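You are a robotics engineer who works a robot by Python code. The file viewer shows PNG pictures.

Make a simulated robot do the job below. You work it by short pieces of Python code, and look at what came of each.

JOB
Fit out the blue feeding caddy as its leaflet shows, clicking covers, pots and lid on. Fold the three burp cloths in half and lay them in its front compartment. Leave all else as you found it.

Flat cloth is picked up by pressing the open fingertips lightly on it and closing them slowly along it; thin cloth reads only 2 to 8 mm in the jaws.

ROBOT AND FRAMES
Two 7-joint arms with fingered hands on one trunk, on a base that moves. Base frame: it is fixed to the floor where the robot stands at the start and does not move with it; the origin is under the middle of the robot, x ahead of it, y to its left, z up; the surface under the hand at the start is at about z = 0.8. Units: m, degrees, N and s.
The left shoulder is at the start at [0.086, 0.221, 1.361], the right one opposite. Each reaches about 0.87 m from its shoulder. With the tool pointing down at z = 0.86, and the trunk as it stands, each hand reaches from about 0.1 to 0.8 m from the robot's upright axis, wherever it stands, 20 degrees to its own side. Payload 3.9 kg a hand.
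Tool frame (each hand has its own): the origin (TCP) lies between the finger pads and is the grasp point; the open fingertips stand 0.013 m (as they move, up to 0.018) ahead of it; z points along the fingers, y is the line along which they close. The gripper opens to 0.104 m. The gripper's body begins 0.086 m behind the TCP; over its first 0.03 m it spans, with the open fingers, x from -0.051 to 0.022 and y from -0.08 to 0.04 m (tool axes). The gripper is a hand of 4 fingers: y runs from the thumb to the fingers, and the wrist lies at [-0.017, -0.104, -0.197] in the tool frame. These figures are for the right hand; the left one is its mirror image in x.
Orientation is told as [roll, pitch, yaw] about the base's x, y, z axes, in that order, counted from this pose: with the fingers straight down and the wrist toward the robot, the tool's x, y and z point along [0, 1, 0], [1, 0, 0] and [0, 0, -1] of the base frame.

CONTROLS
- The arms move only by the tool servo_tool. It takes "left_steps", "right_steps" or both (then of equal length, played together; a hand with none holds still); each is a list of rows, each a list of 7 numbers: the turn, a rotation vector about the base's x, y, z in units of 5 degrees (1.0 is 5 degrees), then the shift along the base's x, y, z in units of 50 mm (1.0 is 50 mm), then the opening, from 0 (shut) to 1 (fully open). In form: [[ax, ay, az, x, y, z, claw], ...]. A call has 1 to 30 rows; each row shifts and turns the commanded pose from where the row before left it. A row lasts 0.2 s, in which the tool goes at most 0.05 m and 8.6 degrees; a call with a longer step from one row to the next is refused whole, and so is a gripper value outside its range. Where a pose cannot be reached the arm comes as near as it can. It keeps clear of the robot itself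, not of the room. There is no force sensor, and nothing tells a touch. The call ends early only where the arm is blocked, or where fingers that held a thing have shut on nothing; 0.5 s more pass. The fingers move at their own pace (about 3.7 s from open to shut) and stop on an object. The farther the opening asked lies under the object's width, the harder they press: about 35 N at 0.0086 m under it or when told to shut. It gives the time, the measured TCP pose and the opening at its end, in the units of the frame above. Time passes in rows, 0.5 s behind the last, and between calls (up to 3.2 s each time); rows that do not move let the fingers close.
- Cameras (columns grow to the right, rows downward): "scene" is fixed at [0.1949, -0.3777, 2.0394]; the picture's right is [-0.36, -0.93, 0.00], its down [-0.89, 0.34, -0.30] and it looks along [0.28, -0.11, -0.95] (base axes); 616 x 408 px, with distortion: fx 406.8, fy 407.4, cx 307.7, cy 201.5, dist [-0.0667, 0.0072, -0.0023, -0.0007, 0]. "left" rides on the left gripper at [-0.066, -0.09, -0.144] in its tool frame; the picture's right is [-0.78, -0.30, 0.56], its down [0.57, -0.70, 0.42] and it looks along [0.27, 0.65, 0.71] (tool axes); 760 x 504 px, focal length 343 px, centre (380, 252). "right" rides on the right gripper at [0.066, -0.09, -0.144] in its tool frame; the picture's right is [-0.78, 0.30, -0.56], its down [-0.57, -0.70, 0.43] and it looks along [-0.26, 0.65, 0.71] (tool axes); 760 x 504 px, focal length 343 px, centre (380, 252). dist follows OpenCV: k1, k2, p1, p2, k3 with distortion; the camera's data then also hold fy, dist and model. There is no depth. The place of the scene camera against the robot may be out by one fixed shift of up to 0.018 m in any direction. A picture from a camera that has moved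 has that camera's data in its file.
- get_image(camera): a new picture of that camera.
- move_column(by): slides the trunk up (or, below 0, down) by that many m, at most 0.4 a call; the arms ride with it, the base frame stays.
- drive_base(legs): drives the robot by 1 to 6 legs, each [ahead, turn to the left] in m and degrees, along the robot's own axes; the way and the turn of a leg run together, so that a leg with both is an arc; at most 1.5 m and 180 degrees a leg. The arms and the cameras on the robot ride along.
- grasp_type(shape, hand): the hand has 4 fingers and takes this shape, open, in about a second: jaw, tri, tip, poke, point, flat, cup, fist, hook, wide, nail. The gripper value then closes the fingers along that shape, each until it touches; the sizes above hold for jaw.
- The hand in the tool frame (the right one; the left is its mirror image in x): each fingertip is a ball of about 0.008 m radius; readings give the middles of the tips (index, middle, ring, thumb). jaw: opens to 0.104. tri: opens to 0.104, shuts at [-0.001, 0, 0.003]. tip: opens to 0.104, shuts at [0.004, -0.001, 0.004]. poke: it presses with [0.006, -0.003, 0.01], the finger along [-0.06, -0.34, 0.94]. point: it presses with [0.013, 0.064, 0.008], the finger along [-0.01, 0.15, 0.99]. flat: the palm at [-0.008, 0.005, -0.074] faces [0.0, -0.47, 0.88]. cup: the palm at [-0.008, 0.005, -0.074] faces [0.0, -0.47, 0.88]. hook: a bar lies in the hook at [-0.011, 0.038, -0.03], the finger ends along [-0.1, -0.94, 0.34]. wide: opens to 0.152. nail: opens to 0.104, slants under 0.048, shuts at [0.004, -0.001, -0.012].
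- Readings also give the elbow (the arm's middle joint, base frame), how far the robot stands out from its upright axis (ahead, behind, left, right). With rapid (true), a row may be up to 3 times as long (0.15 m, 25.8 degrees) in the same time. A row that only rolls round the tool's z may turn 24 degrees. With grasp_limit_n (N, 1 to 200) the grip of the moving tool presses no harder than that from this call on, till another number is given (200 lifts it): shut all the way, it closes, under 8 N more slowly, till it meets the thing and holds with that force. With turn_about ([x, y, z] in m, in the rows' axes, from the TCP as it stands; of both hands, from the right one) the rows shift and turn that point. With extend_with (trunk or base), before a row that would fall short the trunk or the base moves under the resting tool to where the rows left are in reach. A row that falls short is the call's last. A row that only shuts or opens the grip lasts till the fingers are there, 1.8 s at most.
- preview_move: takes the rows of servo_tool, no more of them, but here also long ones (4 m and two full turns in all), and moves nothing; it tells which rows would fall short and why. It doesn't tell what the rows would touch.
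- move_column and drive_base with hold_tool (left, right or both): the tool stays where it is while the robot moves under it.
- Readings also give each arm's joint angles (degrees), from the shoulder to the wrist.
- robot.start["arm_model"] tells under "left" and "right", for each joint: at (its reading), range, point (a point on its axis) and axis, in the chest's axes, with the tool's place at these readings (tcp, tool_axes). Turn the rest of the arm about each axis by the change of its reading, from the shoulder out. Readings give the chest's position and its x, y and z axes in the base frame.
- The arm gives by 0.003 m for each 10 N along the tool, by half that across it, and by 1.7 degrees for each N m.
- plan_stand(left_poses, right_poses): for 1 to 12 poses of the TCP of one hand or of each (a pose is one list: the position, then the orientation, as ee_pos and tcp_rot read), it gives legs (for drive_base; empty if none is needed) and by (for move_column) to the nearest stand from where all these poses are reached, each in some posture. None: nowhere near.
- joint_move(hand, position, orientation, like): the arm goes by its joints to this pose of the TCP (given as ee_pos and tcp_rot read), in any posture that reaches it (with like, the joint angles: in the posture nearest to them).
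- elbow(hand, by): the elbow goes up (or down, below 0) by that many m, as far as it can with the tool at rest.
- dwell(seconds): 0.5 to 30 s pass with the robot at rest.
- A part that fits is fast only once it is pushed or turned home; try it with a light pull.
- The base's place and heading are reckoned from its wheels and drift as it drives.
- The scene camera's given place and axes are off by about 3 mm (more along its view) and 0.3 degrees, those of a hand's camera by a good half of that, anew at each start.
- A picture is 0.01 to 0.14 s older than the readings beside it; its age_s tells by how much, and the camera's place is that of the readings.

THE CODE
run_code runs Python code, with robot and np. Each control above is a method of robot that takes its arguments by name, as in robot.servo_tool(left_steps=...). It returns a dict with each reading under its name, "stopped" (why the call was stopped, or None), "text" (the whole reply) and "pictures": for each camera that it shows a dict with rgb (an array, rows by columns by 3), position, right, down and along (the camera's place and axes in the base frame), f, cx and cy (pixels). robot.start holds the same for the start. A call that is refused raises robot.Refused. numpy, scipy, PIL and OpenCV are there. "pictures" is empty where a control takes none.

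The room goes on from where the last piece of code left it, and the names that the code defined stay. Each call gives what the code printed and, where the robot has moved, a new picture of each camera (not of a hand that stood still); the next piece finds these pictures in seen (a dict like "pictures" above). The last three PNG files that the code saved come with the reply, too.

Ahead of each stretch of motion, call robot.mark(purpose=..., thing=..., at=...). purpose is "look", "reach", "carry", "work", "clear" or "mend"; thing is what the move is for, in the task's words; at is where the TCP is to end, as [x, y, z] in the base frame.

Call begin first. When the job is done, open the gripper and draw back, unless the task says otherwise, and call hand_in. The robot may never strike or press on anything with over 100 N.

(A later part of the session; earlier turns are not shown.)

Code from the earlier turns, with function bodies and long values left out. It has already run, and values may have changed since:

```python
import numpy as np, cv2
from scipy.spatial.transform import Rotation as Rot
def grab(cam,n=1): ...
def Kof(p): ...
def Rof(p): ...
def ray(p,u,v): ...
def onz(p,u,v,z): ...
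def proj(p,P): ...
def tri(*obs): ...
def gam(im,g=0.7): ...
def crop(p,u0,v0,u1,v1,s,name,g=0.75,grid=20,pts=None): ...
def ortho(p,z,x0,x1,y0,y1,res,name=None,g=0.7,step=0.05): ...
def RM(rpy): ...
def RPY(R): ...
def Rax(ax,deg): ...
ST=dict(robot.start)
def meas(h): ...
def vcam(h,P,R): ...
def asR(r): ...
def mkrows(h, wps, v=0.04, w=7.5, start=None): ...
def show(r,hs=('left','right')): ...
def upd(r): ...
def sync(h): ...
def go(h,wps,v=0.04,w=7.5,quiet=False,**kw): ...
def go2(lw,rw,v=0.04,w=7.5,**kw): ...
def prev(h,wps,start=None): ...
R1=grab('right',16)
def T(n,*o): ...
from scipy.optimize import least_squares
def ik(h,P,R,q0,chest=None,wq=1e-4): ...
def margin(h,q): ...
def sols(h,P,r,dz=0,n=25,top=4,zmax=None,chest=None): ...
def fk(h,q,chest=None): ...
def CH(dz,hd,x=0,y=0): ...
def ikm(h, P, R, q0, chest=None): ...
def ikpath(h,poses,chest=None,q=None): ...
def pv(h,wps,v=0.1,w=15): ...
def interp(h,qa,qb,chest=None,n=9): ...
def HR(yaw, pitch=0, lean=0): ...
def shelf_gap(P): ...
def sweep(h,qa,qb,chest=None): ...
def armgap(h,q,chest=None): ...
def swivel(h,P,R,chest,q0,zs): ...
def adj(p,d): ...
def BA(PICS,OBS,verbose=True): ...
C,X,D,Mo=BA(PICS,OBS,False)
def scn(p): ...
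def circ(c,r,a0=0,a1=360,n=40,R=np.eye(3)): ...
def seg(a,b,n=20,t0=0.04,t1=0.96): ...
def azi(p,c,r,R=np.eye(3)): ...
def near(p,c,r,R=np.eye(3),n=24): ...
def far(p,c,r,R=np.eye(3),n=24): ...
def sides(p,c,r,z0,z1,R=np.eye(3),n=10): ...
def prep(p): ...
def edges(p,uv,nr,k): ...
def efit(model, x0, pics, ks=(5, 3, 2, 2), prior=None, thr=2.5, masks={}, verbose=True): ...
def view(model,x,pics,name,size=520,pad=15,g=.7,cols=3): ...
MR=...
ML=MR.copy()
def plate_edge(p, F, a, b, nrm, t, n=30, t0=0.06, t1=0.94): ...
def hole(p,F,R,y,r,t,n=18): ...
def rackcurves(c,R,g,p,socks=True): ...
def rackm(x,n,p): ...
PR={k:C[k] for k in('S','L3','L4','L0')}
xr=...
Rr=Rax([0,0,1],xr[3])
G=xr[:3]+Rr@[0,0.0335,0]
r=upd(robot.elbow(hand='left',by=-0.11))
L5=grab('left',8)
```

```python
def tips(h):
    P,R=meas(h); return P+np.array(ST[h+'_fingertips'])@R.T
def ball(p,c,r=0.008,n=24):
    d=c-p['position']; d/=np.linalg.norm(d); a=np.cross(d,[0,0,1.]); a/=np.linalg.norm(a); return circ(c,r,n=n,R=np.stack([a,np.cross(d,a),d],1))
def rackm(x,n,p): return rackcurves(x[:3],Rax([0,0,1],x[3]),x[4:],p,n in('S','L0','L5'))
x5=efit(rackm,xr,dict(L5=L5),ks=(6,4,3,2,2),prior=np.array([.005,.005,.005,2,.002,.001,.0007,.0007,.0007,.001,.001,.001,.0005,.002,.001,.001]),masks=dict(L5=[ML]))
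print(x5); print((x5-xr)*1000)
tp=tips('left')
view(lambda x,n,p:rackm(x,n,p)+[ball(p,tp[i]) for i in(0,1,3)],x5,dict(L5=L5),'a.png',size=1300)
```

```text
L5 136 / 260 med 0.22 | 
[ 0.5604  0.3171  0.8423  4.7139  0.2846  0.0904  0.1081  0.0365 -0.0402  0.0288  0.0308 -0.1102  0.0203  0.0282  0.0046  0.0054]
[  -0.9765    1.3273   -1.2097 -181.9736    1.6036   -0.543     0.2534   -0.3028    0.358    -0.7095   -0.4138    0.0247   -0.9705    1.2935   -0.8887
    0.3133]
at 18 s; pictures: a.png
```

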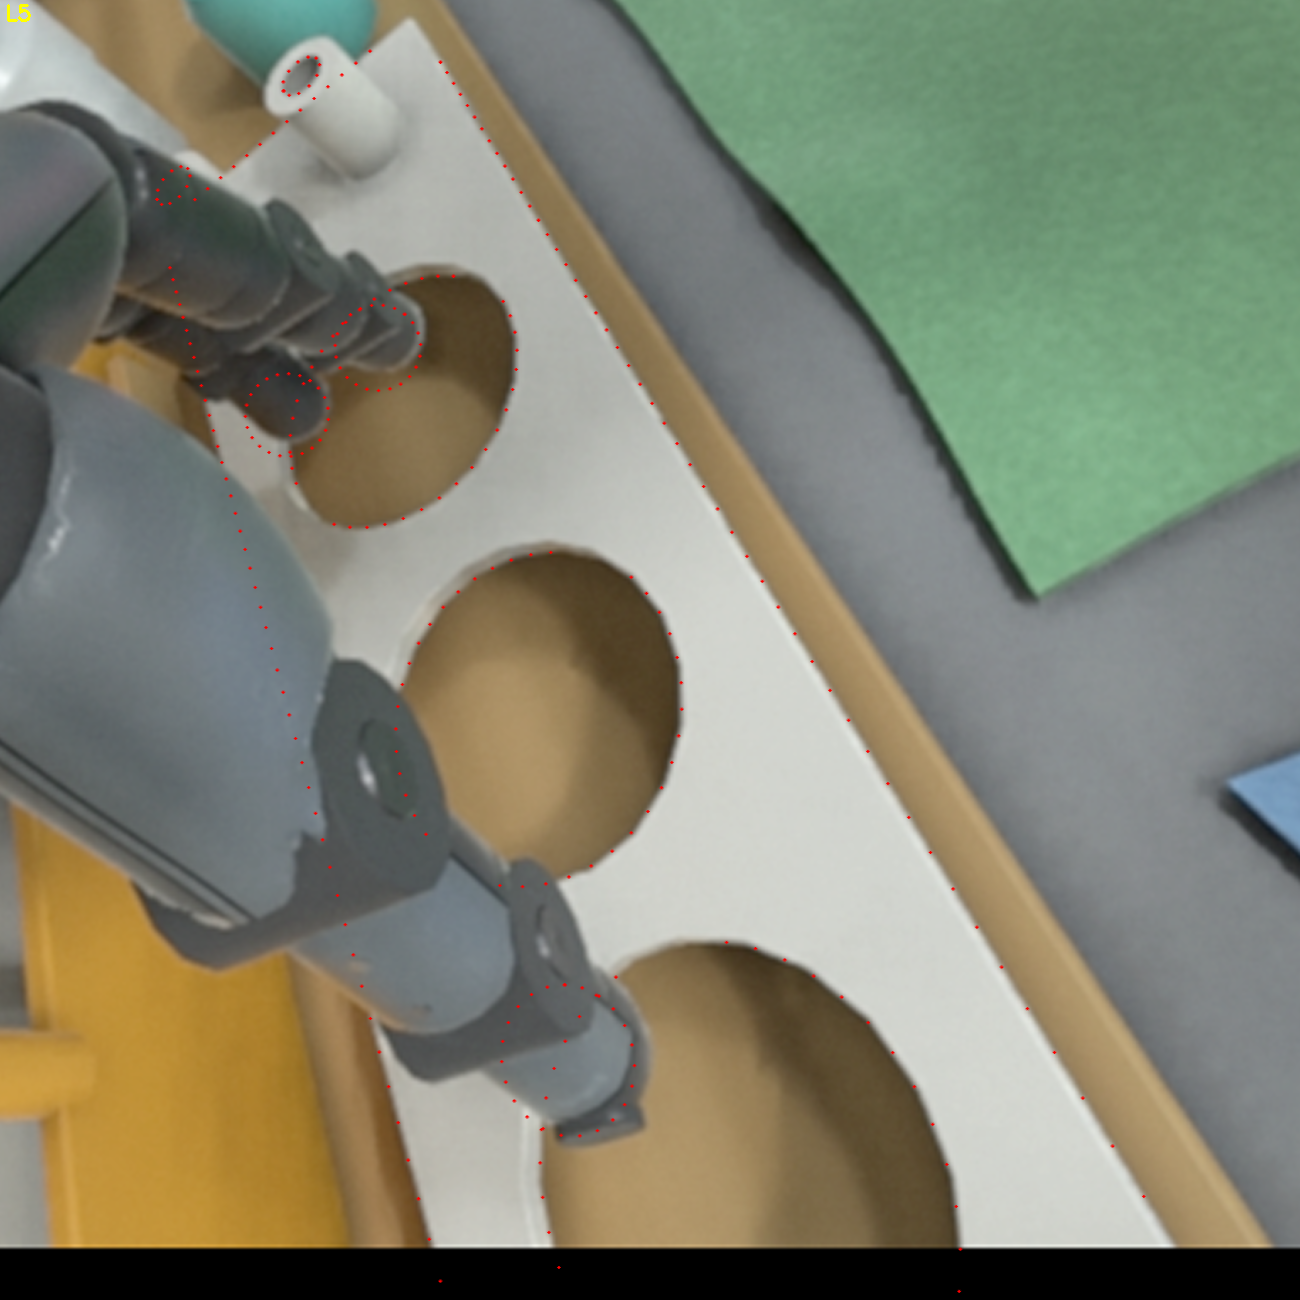

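```python
RG=x5[4:].copy()
G=x5[:3]+Rax([0,0,1],x5[3])@[0,0.0338,0]; G[2]=0.842; print(G)
robot.mark(purpose='reach',thing='rack',at=G.tolist())
go('left',[(G,HR(x5[3]-90),1,3),(None,None,1,1),(None,None,0.6,3)],grasp_limit_n=22)
print(ST['left_fingertips'])
L6=grab('left',6)
def rackp(x,n,p): return rackcurves(x[:3],Rot.from_euler('xyz',x[3:6],degrees=True).as_matrix(),RG,p,n[0]!='R')
x6=efit(rackp,np.r_[x5[:3],0,0,x5[3]],dict(L6=L6),ks=(8,5,3,2),masks=dict(L6=[ML])); print(x6)
view(rackp,x6,dict(L6=L6),'a.png',size=1000)
```

```text
[0.5576 0.3508 0.842 ]
left pos [0.557  0.3505 0.8422] rot [0.0, 0.6, -85.2] open 0.0834 err [-0.6 -0.3  0.2] angerr [0.6 0.  0.1] 
   q [31.9, 59.0, -33.0, 75.4, 102.4, -75.8, -79.6] elb [0.2222, 0.4481, 1.119]
  stopped None t 20.5 chest [0.0, -0.0, 1.2338] base [0.0011, -0.0038, -0.2]
[[-0.0105, 0.0481, 0.0036], [0.0103, 0.0493, 0.0036], [0.0295, -0.0077, -0.0614], [0.0014, -0.0506, 0.0041]]
L6 123 / 260 med 0.03 | 
[ 0.5609  0.3169  0.8418 -0.0692  0.2882  4.0201]
at 21 s; pictures: scene, left, a.png
```

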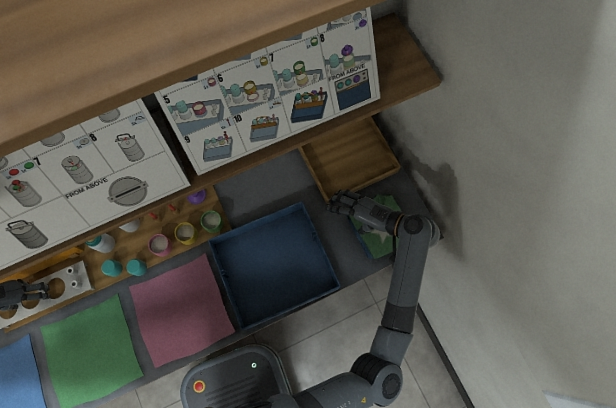

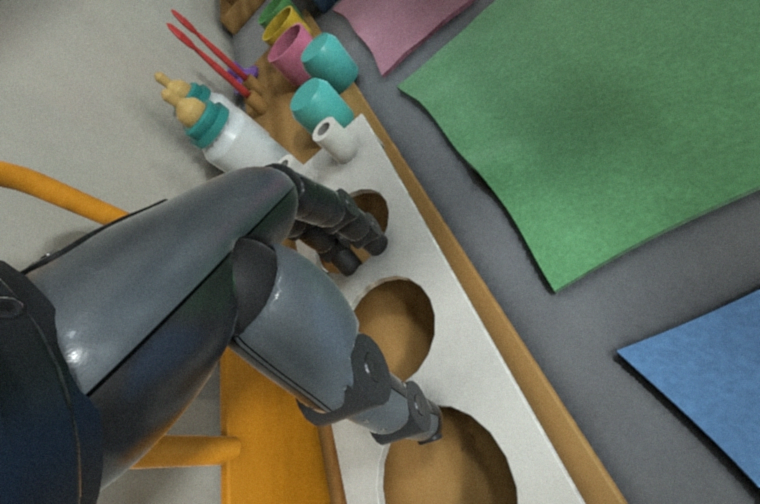

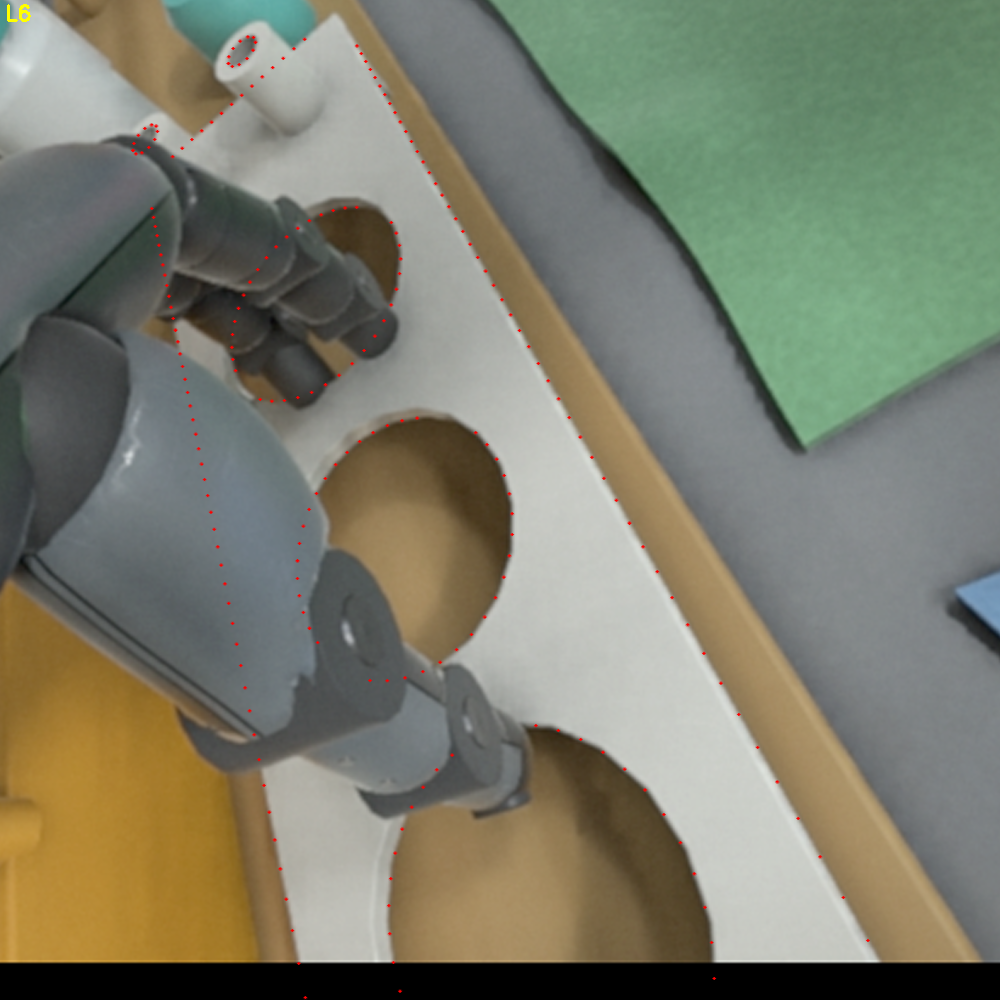

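```python
tp=tips('left')
crop(L6,310,190,420,290,10,'a.png',g=.6,pts=np.vstack([ball(L6,tp[i],n=30) for i in(0,1)]))
crop(L6,370,370,490,480,9,'b.png',g=.6,pts=ball(L6,tp[3],n=30))
R6=grab('right',12); crop(R6,20,0,180,90,10,'c.png',g=.8,pts=tp)
```

```text
at 21 s; pictures: a.png, b.png, c.png
```

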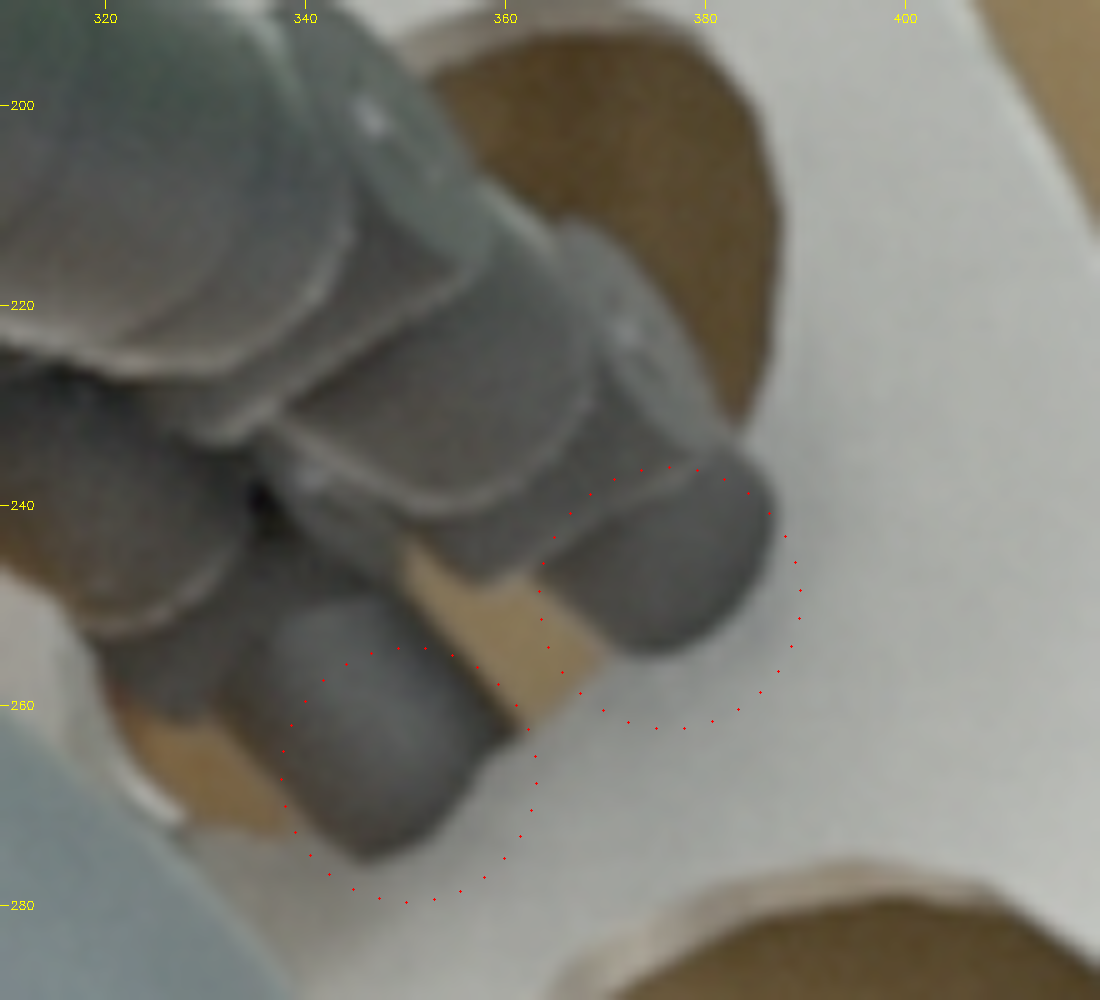

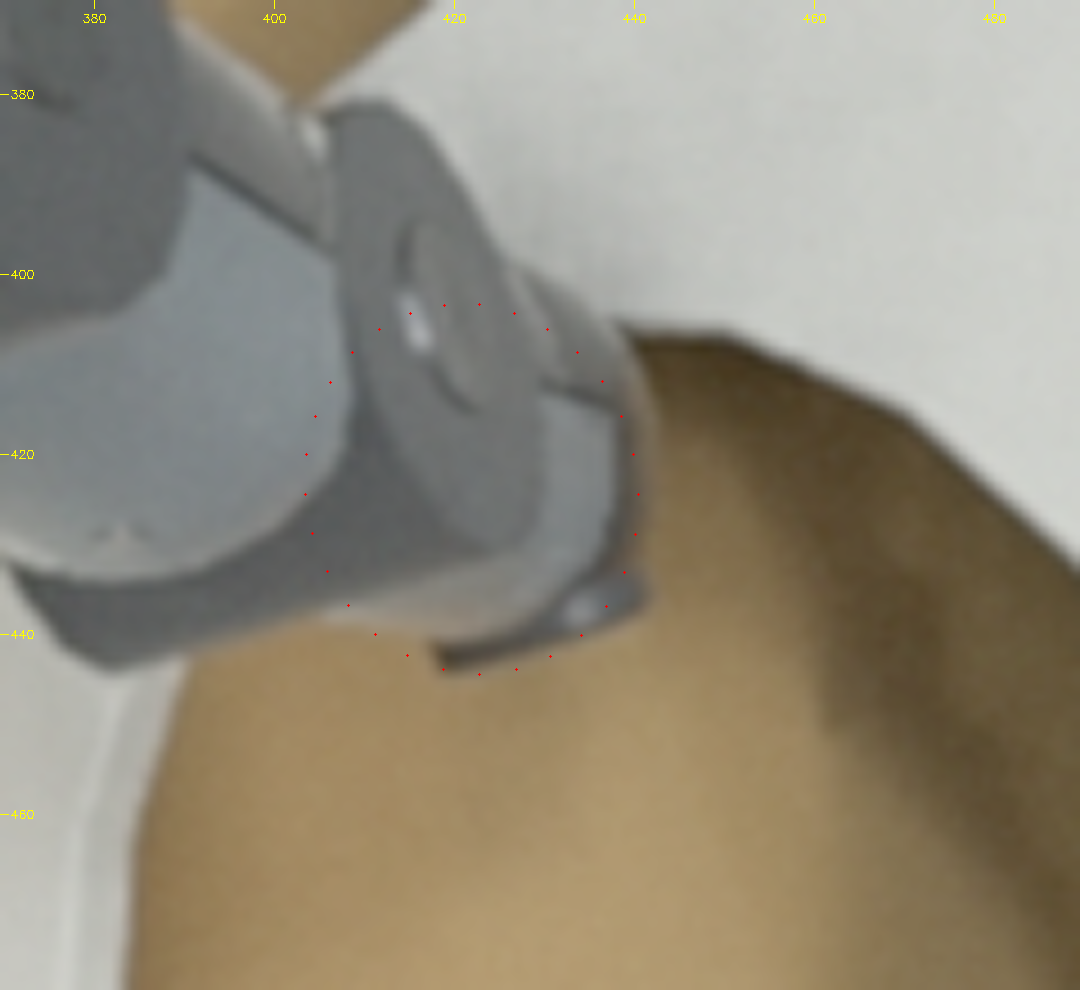

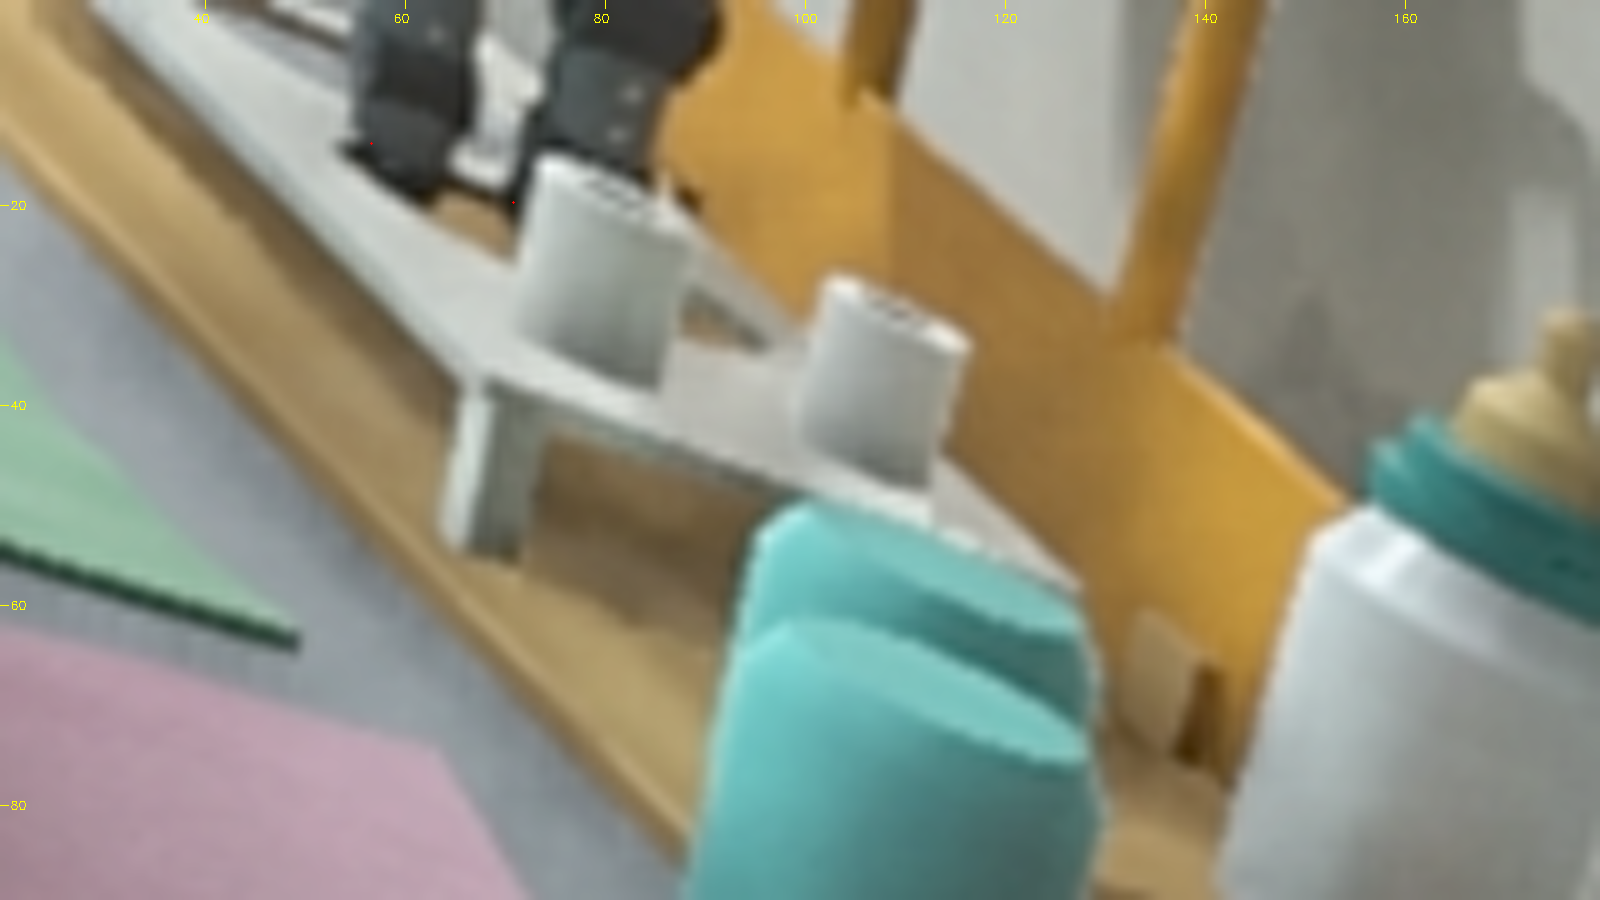

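```python
robot.mark(purpose='carry',thing='rack',at=[0.488,-0.31,0.84])
go('left',[(G+[0,0,0.012],None,None,2),(G+[-0.02,0,0.035],None,None,2)])
L7=grab('left',6)
P,R=meas('left')
x7=efit(rackp,x6+np.r_[-0.02,0,0.035,0,0,0],dict(L7=L7),ks=(10,6,3,2),masks=dict(L7=[ML])); print(x7)
view(rackp,x7,dict(L7=L7),'a.png',size=800)
```

```text
left pos [0.5421 0.3507 0.8708] rot [-0.1, 0.0, -85.2] open 0.0603 err [ 4.5 -0.1 -6.2] angerr [-0.   0.1  0.1] 
   q [29.4, 64.7, -31.3, 83.0, 106.0, -75.6, -76.5] elb [0.204, 0.4651, 1.136]
  stopped stopped in row 4 (left hand): the held thing left the tool; the commanded pose is now the measured one t 21.8 chest [0.0008, -0.0002, 1.2333] base [0.0011, -0.0038, -0.2]
clock: 21.8
left_ee_pos: [0.5421, 0.3507, 0.8708]
left_tcp_rot: [-0.1, 0.0, -85.2]
left_opening: 0.0603
left_shape: tri
left_fingertips: [[-0.0104, 0.0379, 0.0031], [0.0113, 0.0385, 0.004], [0.0298, -0.0069, -0.0541], [0.0004, -0.0392, 0.0033]]
left_joint angles: [29.4, 64.7, -31.3, 83.0, 106.0, -75.6, -76.5]
left_elbow: [0.204, 0.4651, 1.136]
right_ee_pos: [0.4401, -0.5798, 0.9495]
right_tcp_rot: [8.0, -28.0, 33.2]
right_opening: 0.1037
right_shape: jaw
right_fingertips: [[0.0118, 0.0596, 0.0026], [-0.0115, 0.0598, 0.004], [-0.0356, 0.0597, 0.0], [-0.0002, -0.0604, 0.0012]]
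right_joint angles: [-10.3, 58.0, 32.5, 73.2, 116.9, -79.8, -68.2]
right_elbow: [0.0539, -0.477, 1.0929]
left joints allow a turn about the tool's z of: [120.0, -210.0]
trunk travel left (down, up): [-0.686, 0.254]
robot x, y, heading: [0.0011, -0.0038, -0.2]
stands out: [0.59, 0.24, 0.54, 0.78]
chest position: [0.0008, -0.0002, 1.2333]
chest axes: [[1.0, 0.0001, -0.0007], [-0.0001, 1.0, 0.0001], [0.0007, -0.0001, 1.0]]
stopped in row 4 (left hand): the held thing left the tool; the commanded pose is now the measured one
L7 69 / 260 med 0.08 | 
[ 0.5454  0.3095  0.8728  0.7829 -1.8794  4.9025]
at 22 s; pictures: scene, left, a.png
```

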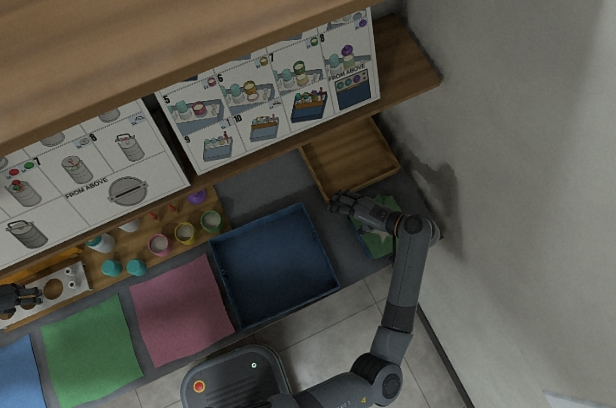

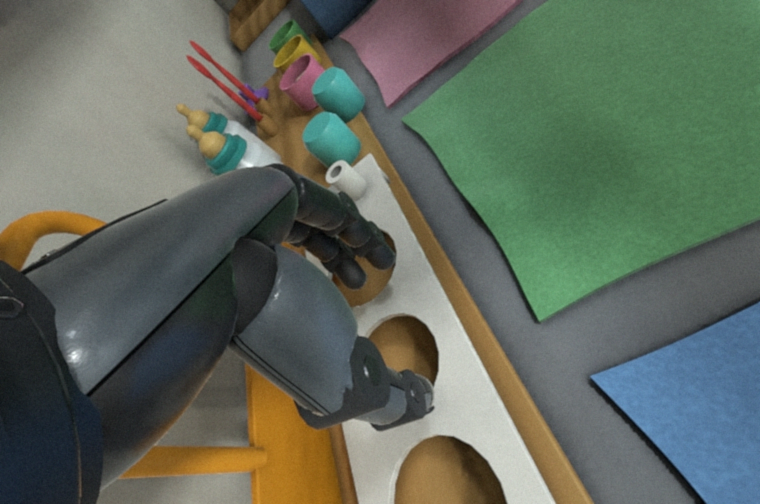

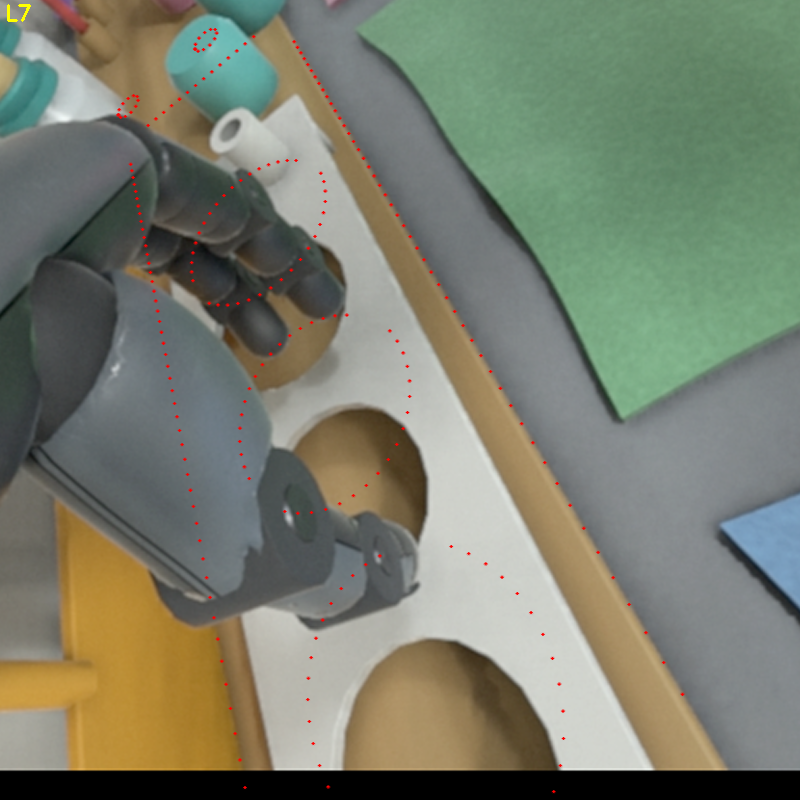

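```python
x7=efit(rackp,x6,dict(L7=L7),ks=(10,6,3,2),masks=dict(L7=[ML])); print(x7)
view(rackp,x7,dict(L7=L7),'a.png',size=800)
crop(R1,60,215,190,300,10,'b.png',g=.6)
```

```text
L7 112 / 260 med 0.03 | 
[ 0.5608  0.3228  0.8414 -0.0808  0.3961  4.3293]
at 22 s; pictures: a.png, b.png
```

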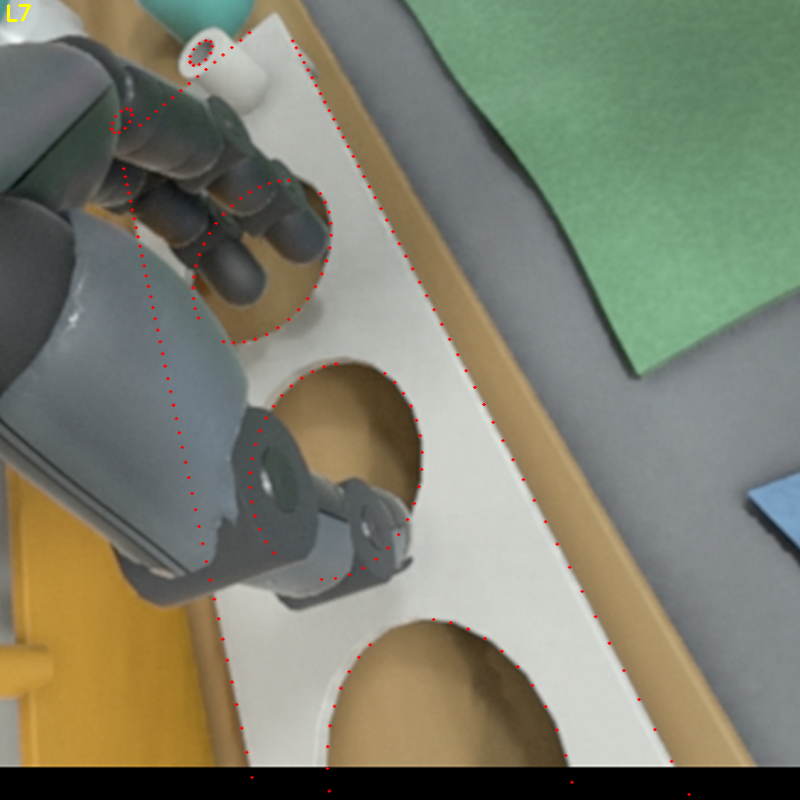

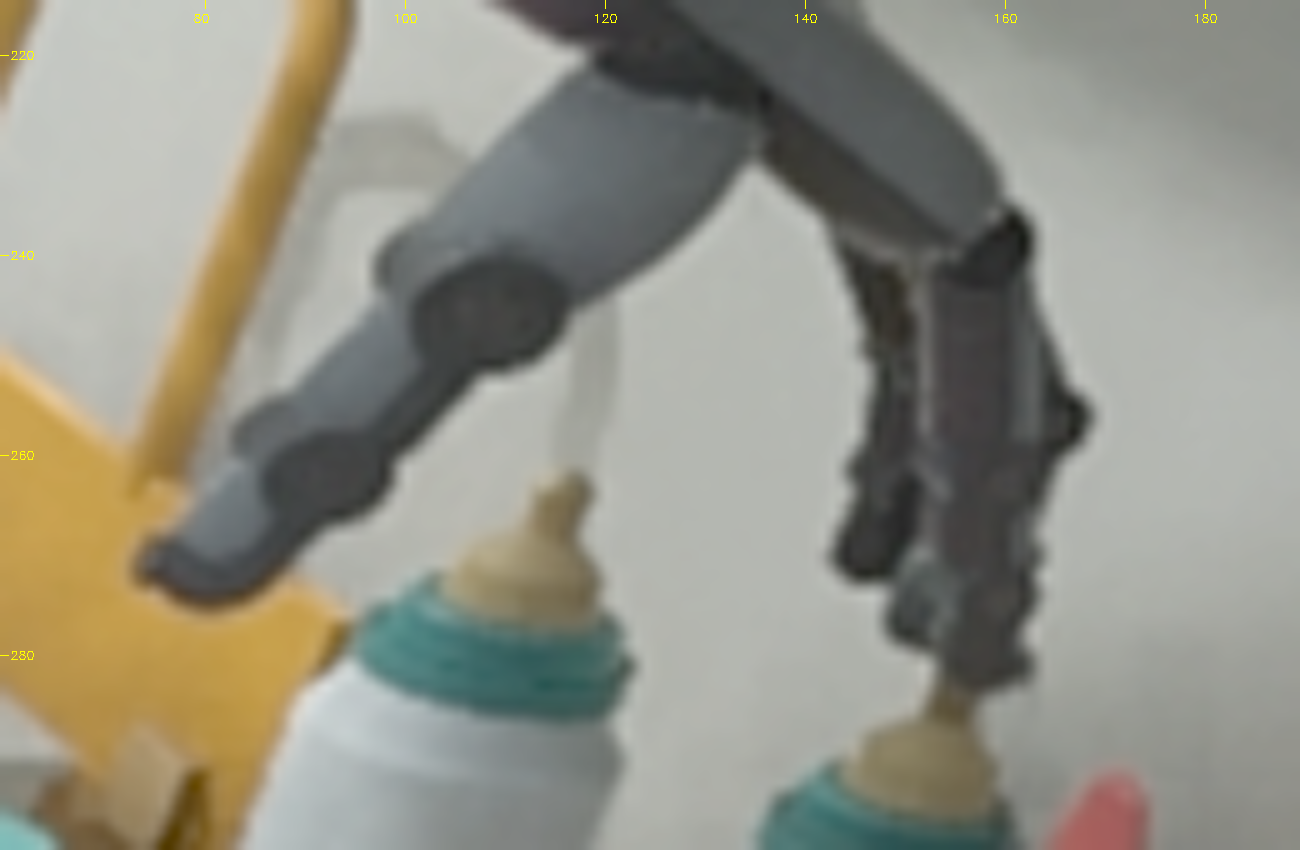

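```python
G=x7[:3]+Rax([0,0,1],x7[5])@[0,-0.002,0]; G[2]=0.8355; print(G)
robot.mark(purpose='mend',thing='rack',at=G.tolist())
go('left',[(np.r_[G[:2],0.866],HR(x7[5]-90),0.37,4),(G,None,0.37,3),(None,None,0.37,1),(None,None,0.0,3)],grasp_limit_n=20)
print(ST['left_fingertips'])
L8=grab('left',6)
x8=efit(rackp,x7,dict(L8=L8),ks=(8,5,3,2),masks=dict(L8=[ML])); print(x8)
view(rackp,x8,dict(L8=L8),'a.png',size=1000)
```

```text
[0.561  0.3208 0.8355]
left pos [0.5604 0.3207 0.8358] rot [-0.1, 0.0, -85.7] open 0.0048 err [-0.6 -0.1  0.3] angerr [-0.   0.1 -0. ] 
   q [32.5, 57.3, -34.6, 77.2, 101.5, -73.9, -77.2] elb [0.2271, 0.4419, 1.113]
  stopped None t 25.8 chest [0.0001, -0.0, 1.2335] base [0.0011, -0.0038, -0.2]
[[-0.0064, 0.0067, 0.0034], [0.0114, 0.0047, 0.0005], [0.0302, -0.0064, -0.0628], [-0.0001, -0.0043, 0.0]]
L8 13 / 260 med 0.20 | 
[ 0.5582  0.328   0.8468  0.7101 -4.3545  6.0661]
at 26 s; pictures: scene, left, a.png
```

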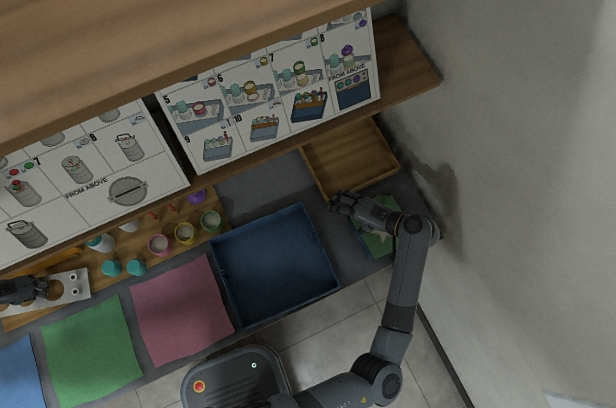

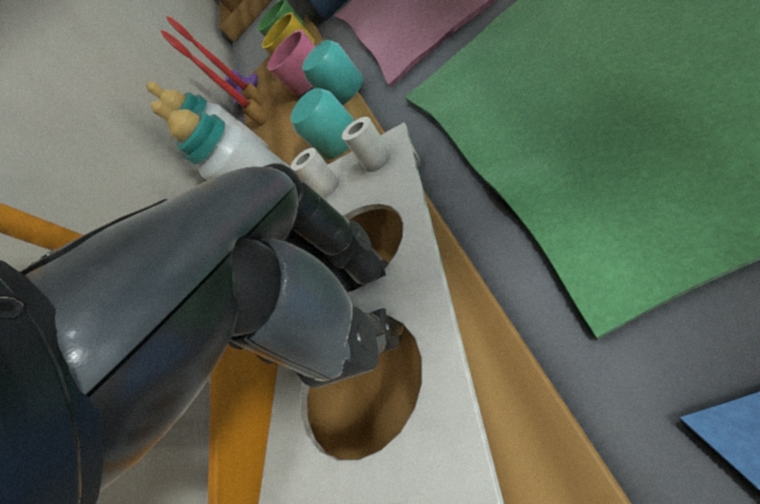

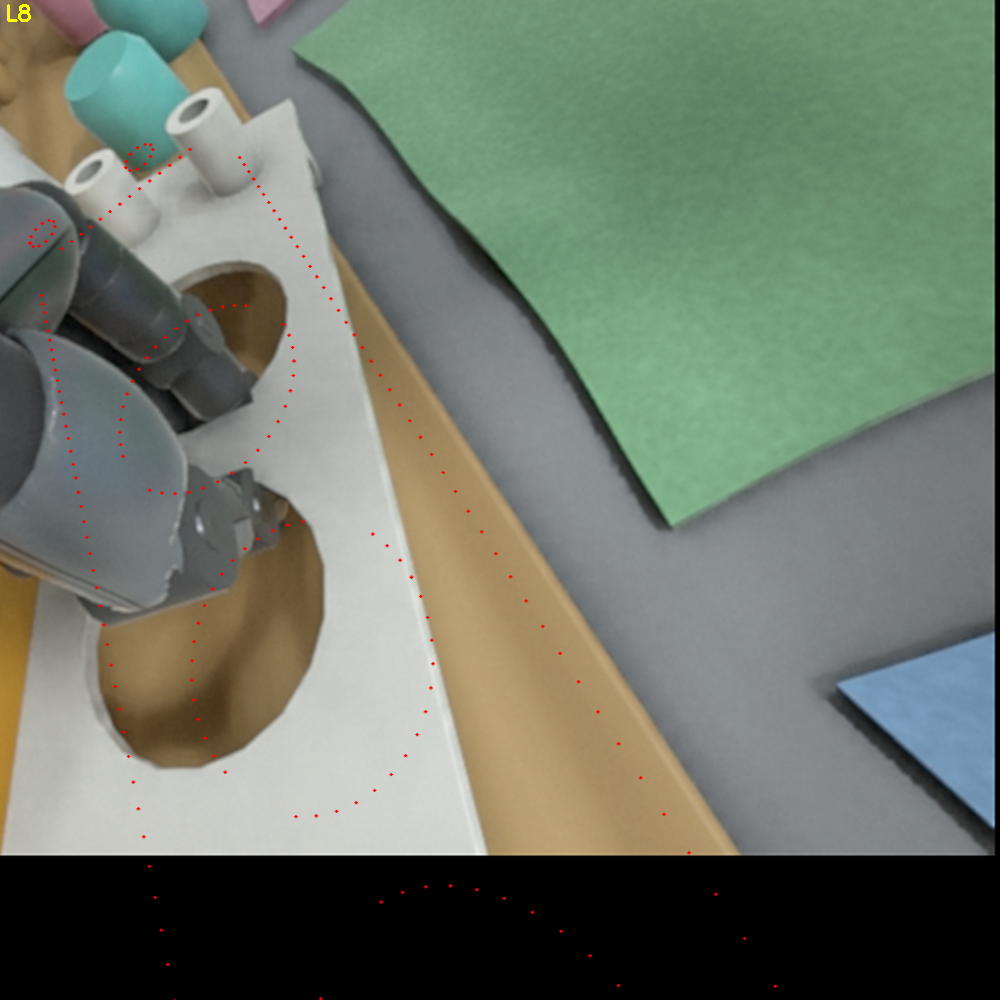

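```python
def RE(a): return Rot.from_euler('xyz',a,degrees=True).as_matrix()
def pnp(p,loc,uv,x0):
    loc=np.array(loc,float); f=lambda x:(proj(p,x[:3]+loc@RE(x[3:]).T)-uv).ravel()
    s=least_squares(f,x0,x_scale=[.001]*3+[1]*3); return s.x,np.abs(s.fun).max()
L_,W_=RG[:2]
x8,e=pnp(L8,[[-W_/2,-L_/2,0],[-RG[8],RG[7],RG[9]],[RG[8],RG[7],RG[9]],[0,RG[3],0],[-RG[8]-0.000,RG[7],0]],[(404,124),(357,129),(302,160),(362,385),(374,157)],x7); print(x8,e)
ML8=np.array([(0,255),(270,162),(300,170),(390,255),(392,275),(350,295),(400,320),(402,350),(370,380),(310,392),(230,350),(130,480),(100,504),(0,504)],np.float32)
x8=efit(rackp,x8,dict(L8=L8),ks=(12,8,5,3,2),masks=dict(L8=[ML8])); print(x8)
S8=scn(grab('scene',8)); R8=grab('right',8)
view(rackp,x8,dict(L8=L8,S=S8,R8=R8),'a.png',size=650)
crop(S8,0,220,130,350,8,'b.png')
```

```text
[ 0.5606  0.3204  0.8581  7.2917 -6.8961 -6.4015] 5.168140646221985
L8 116 / 260 med 0.25 | 
[ 0.562   0.3173  0.8578  8.1171 -5.6412 -6.9937]
at 26 s; pictures: a.png, b.png
```

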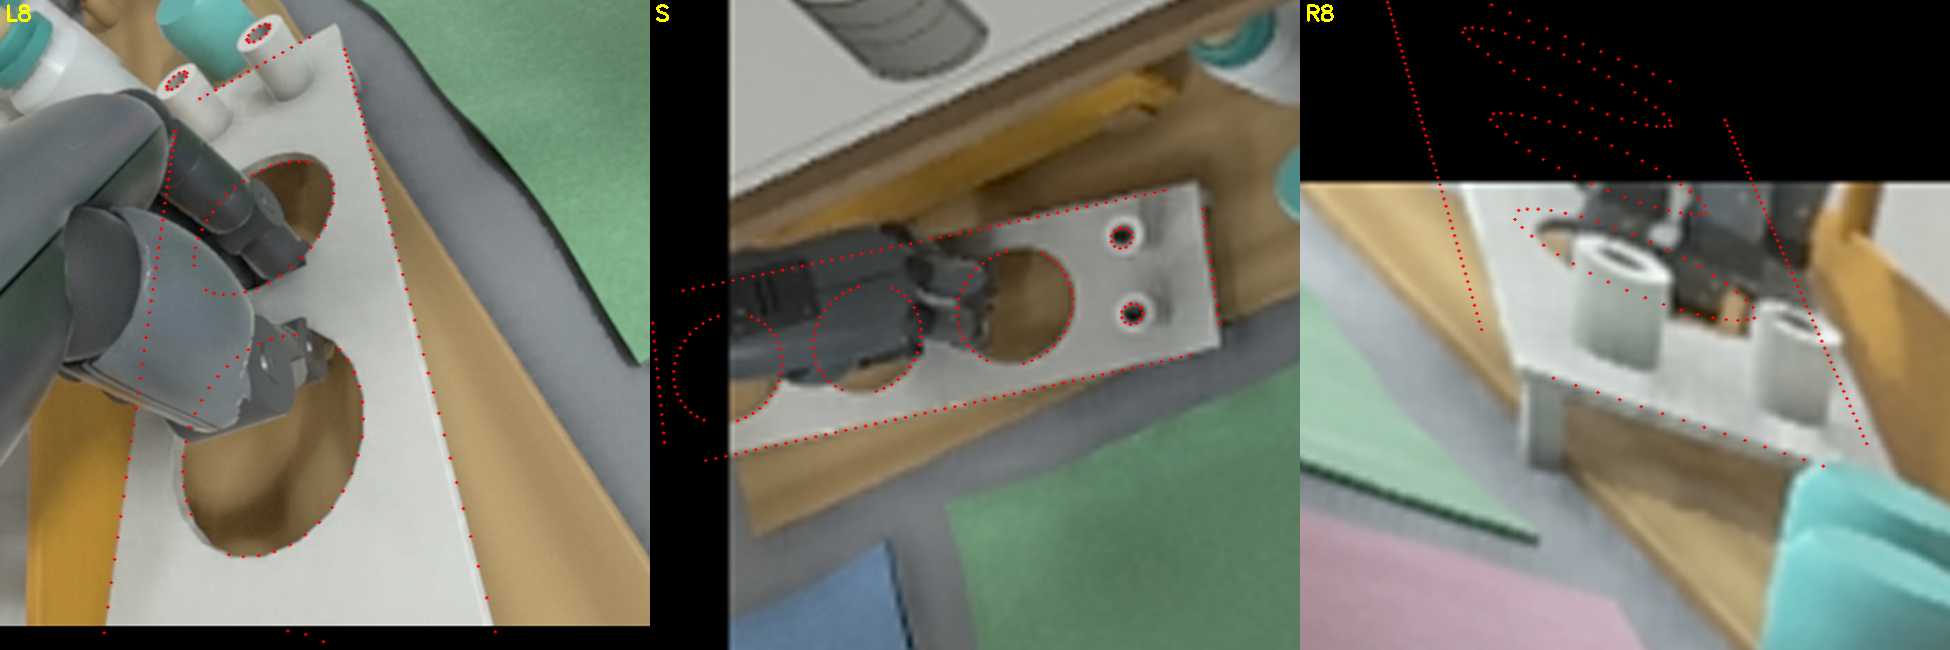

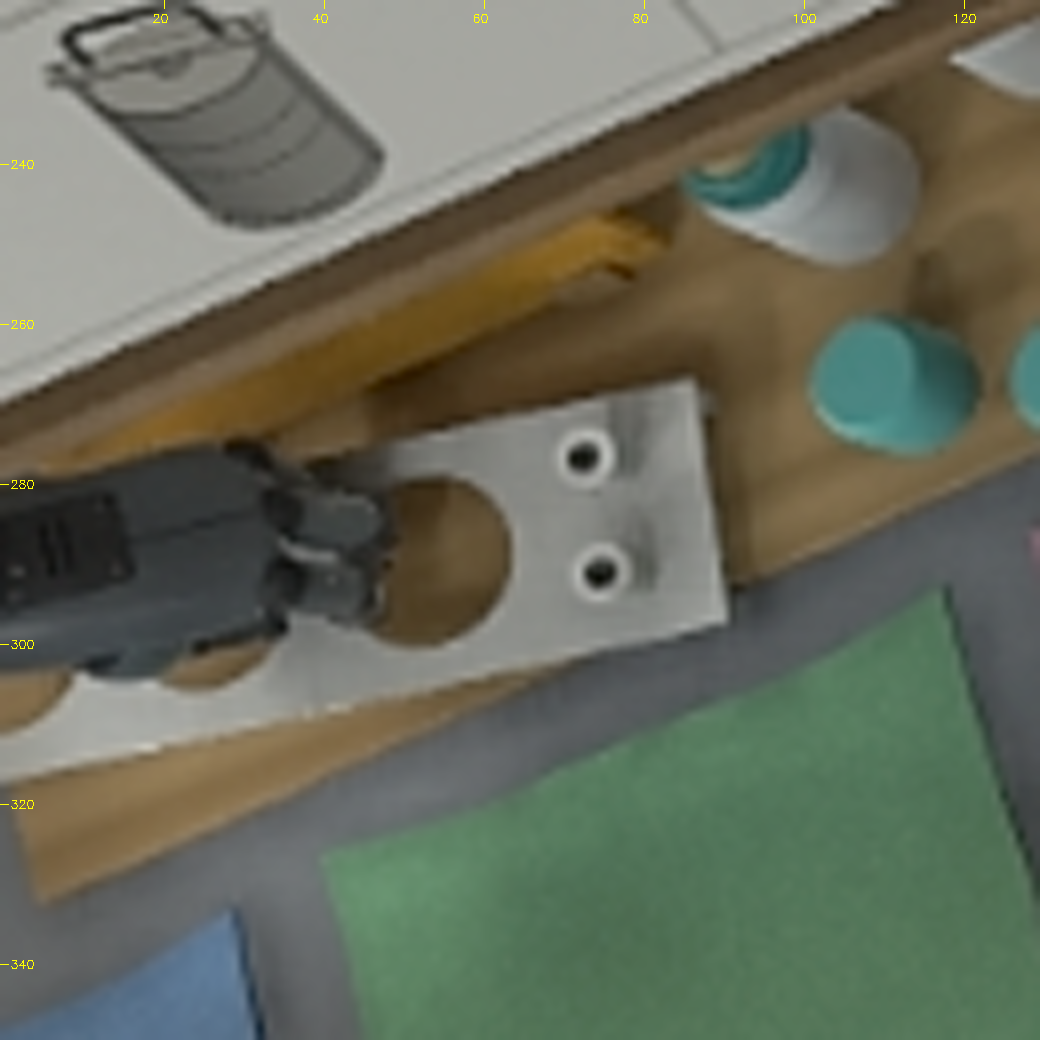

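```python
def inhand(h,x):
    P,R=meas(h); return R.T@(x[:3]-P), R.T@RE(x[3:6])
def handfor(ih,pos,Ro):
    R=Ro@ih[1].T; return np.array(pos)-R@ih[0],R
def objnow(h,ih):
    P,R=meas(h); return np.r_[P+R@ih[0],Rot.from_matrix(R@ih[1]).as_euler('xyz',degrees=True)]
IH=inhand('left',x8); print(IH[0])
robot.mark(purpose='carry',thing='rack',at=[0.488,-0.345,0.82])
w1=handfor(IH,[0.552,0.317,0.875],RE([5,-4,-4])); w2=handfor(IH,[0.49,0.30,0.905],RE([0,0,4]))
print(w2[0],RPY(w2[1]))
go('left',[(*w1,None,3),(*w2,None,4)])
print(ST['left_fingertips'])
L9=grab('left',6)
x9=efit(rackp,objnow('left',IH),dict(L9=L9),ks=(12,8,5,3,2),masks=dict(L9=[ML8])); print(x9)
view(rackp,x9,dict(L9=L9),'a.png',size=800)
```

```text
[ 0.0013  0.0035 -0.022 ]
[0.4859 0.2998 0.883 ] [ -7.2212  -6.8578 -74.6797]
left pos [0.4855 0.3004 0.8836] rot [-7.4, -6.7, -74.6] open 0.0023 err [-0.4  0.6  0.6] angerr [0.1 0.2 0.1] 
   q [16.7, 71.3, -25.2, 99.4, 113.4, -66.6, -61.8] elb [0.1531, 0.4879, 1.1439]
  stopped None t 27.8 chest [0.0006, 0.0001, 1.2336] base [0.0011, -0.0038, -0.2]
[[-0.0065, 0.0055, 0.0034], [0.0109, 0.0038, -0.0005], [0.0305, -0.0052, -0.0641], [0.0005, -0.002, -0.0005]]
L9 34 / 260 med 0.39 | 
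[ 0.4857  0.3063  0.9082 -0.3517 13.6296 -3.5731]
at 28 s; pictures: scene, left, a.png
```

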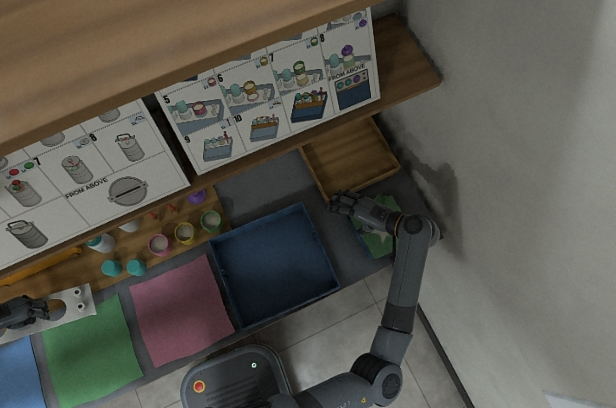

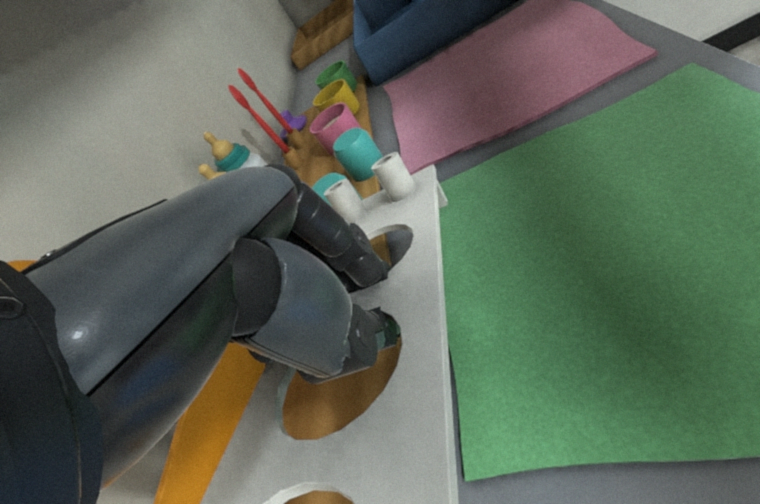

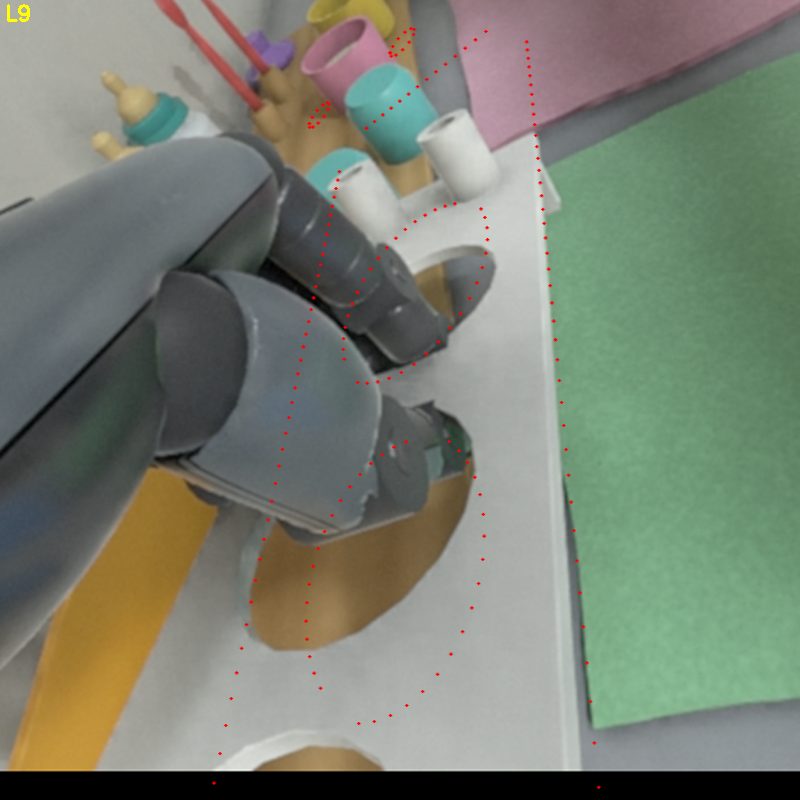

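```python
x9,e=pnp(L9,[[-W_/2,-L_/2,0],[-RG[8],RG[7],RG[9]],[RG[8],RG[7],RG[9]],[0,RG[3],0],[-RG[8]-0.000,RG[7],0]],[(435,165),(384,161),(334,187),(338,382),(401,188)],objnow('left',IH)); print(x9,e)
x9=efit(rackp,x9,dict(L9=L9),ks=(12,8,5,3,2),masks=dict(L9=[ML8])); print(x9)
S9=scn(grab('scene',8)); R9=grab('right',8)
view(rackp,x9,dict(L9=L9,S=S9,R9=R9),'a.png',size=650)
crop(R9,0,0,200,120,6,'b.png')
```

```text
[ 0.4882  0.3068  0.9076 15.4046  1.3844  1.6702] 5.993049162707706
L9 109 / 260 med 0.19 | 
[ 0.4899  0.3002  0.9065 17.0555  1.7504  1.9494]
at 28 s; pictures: a.png, b.png
```

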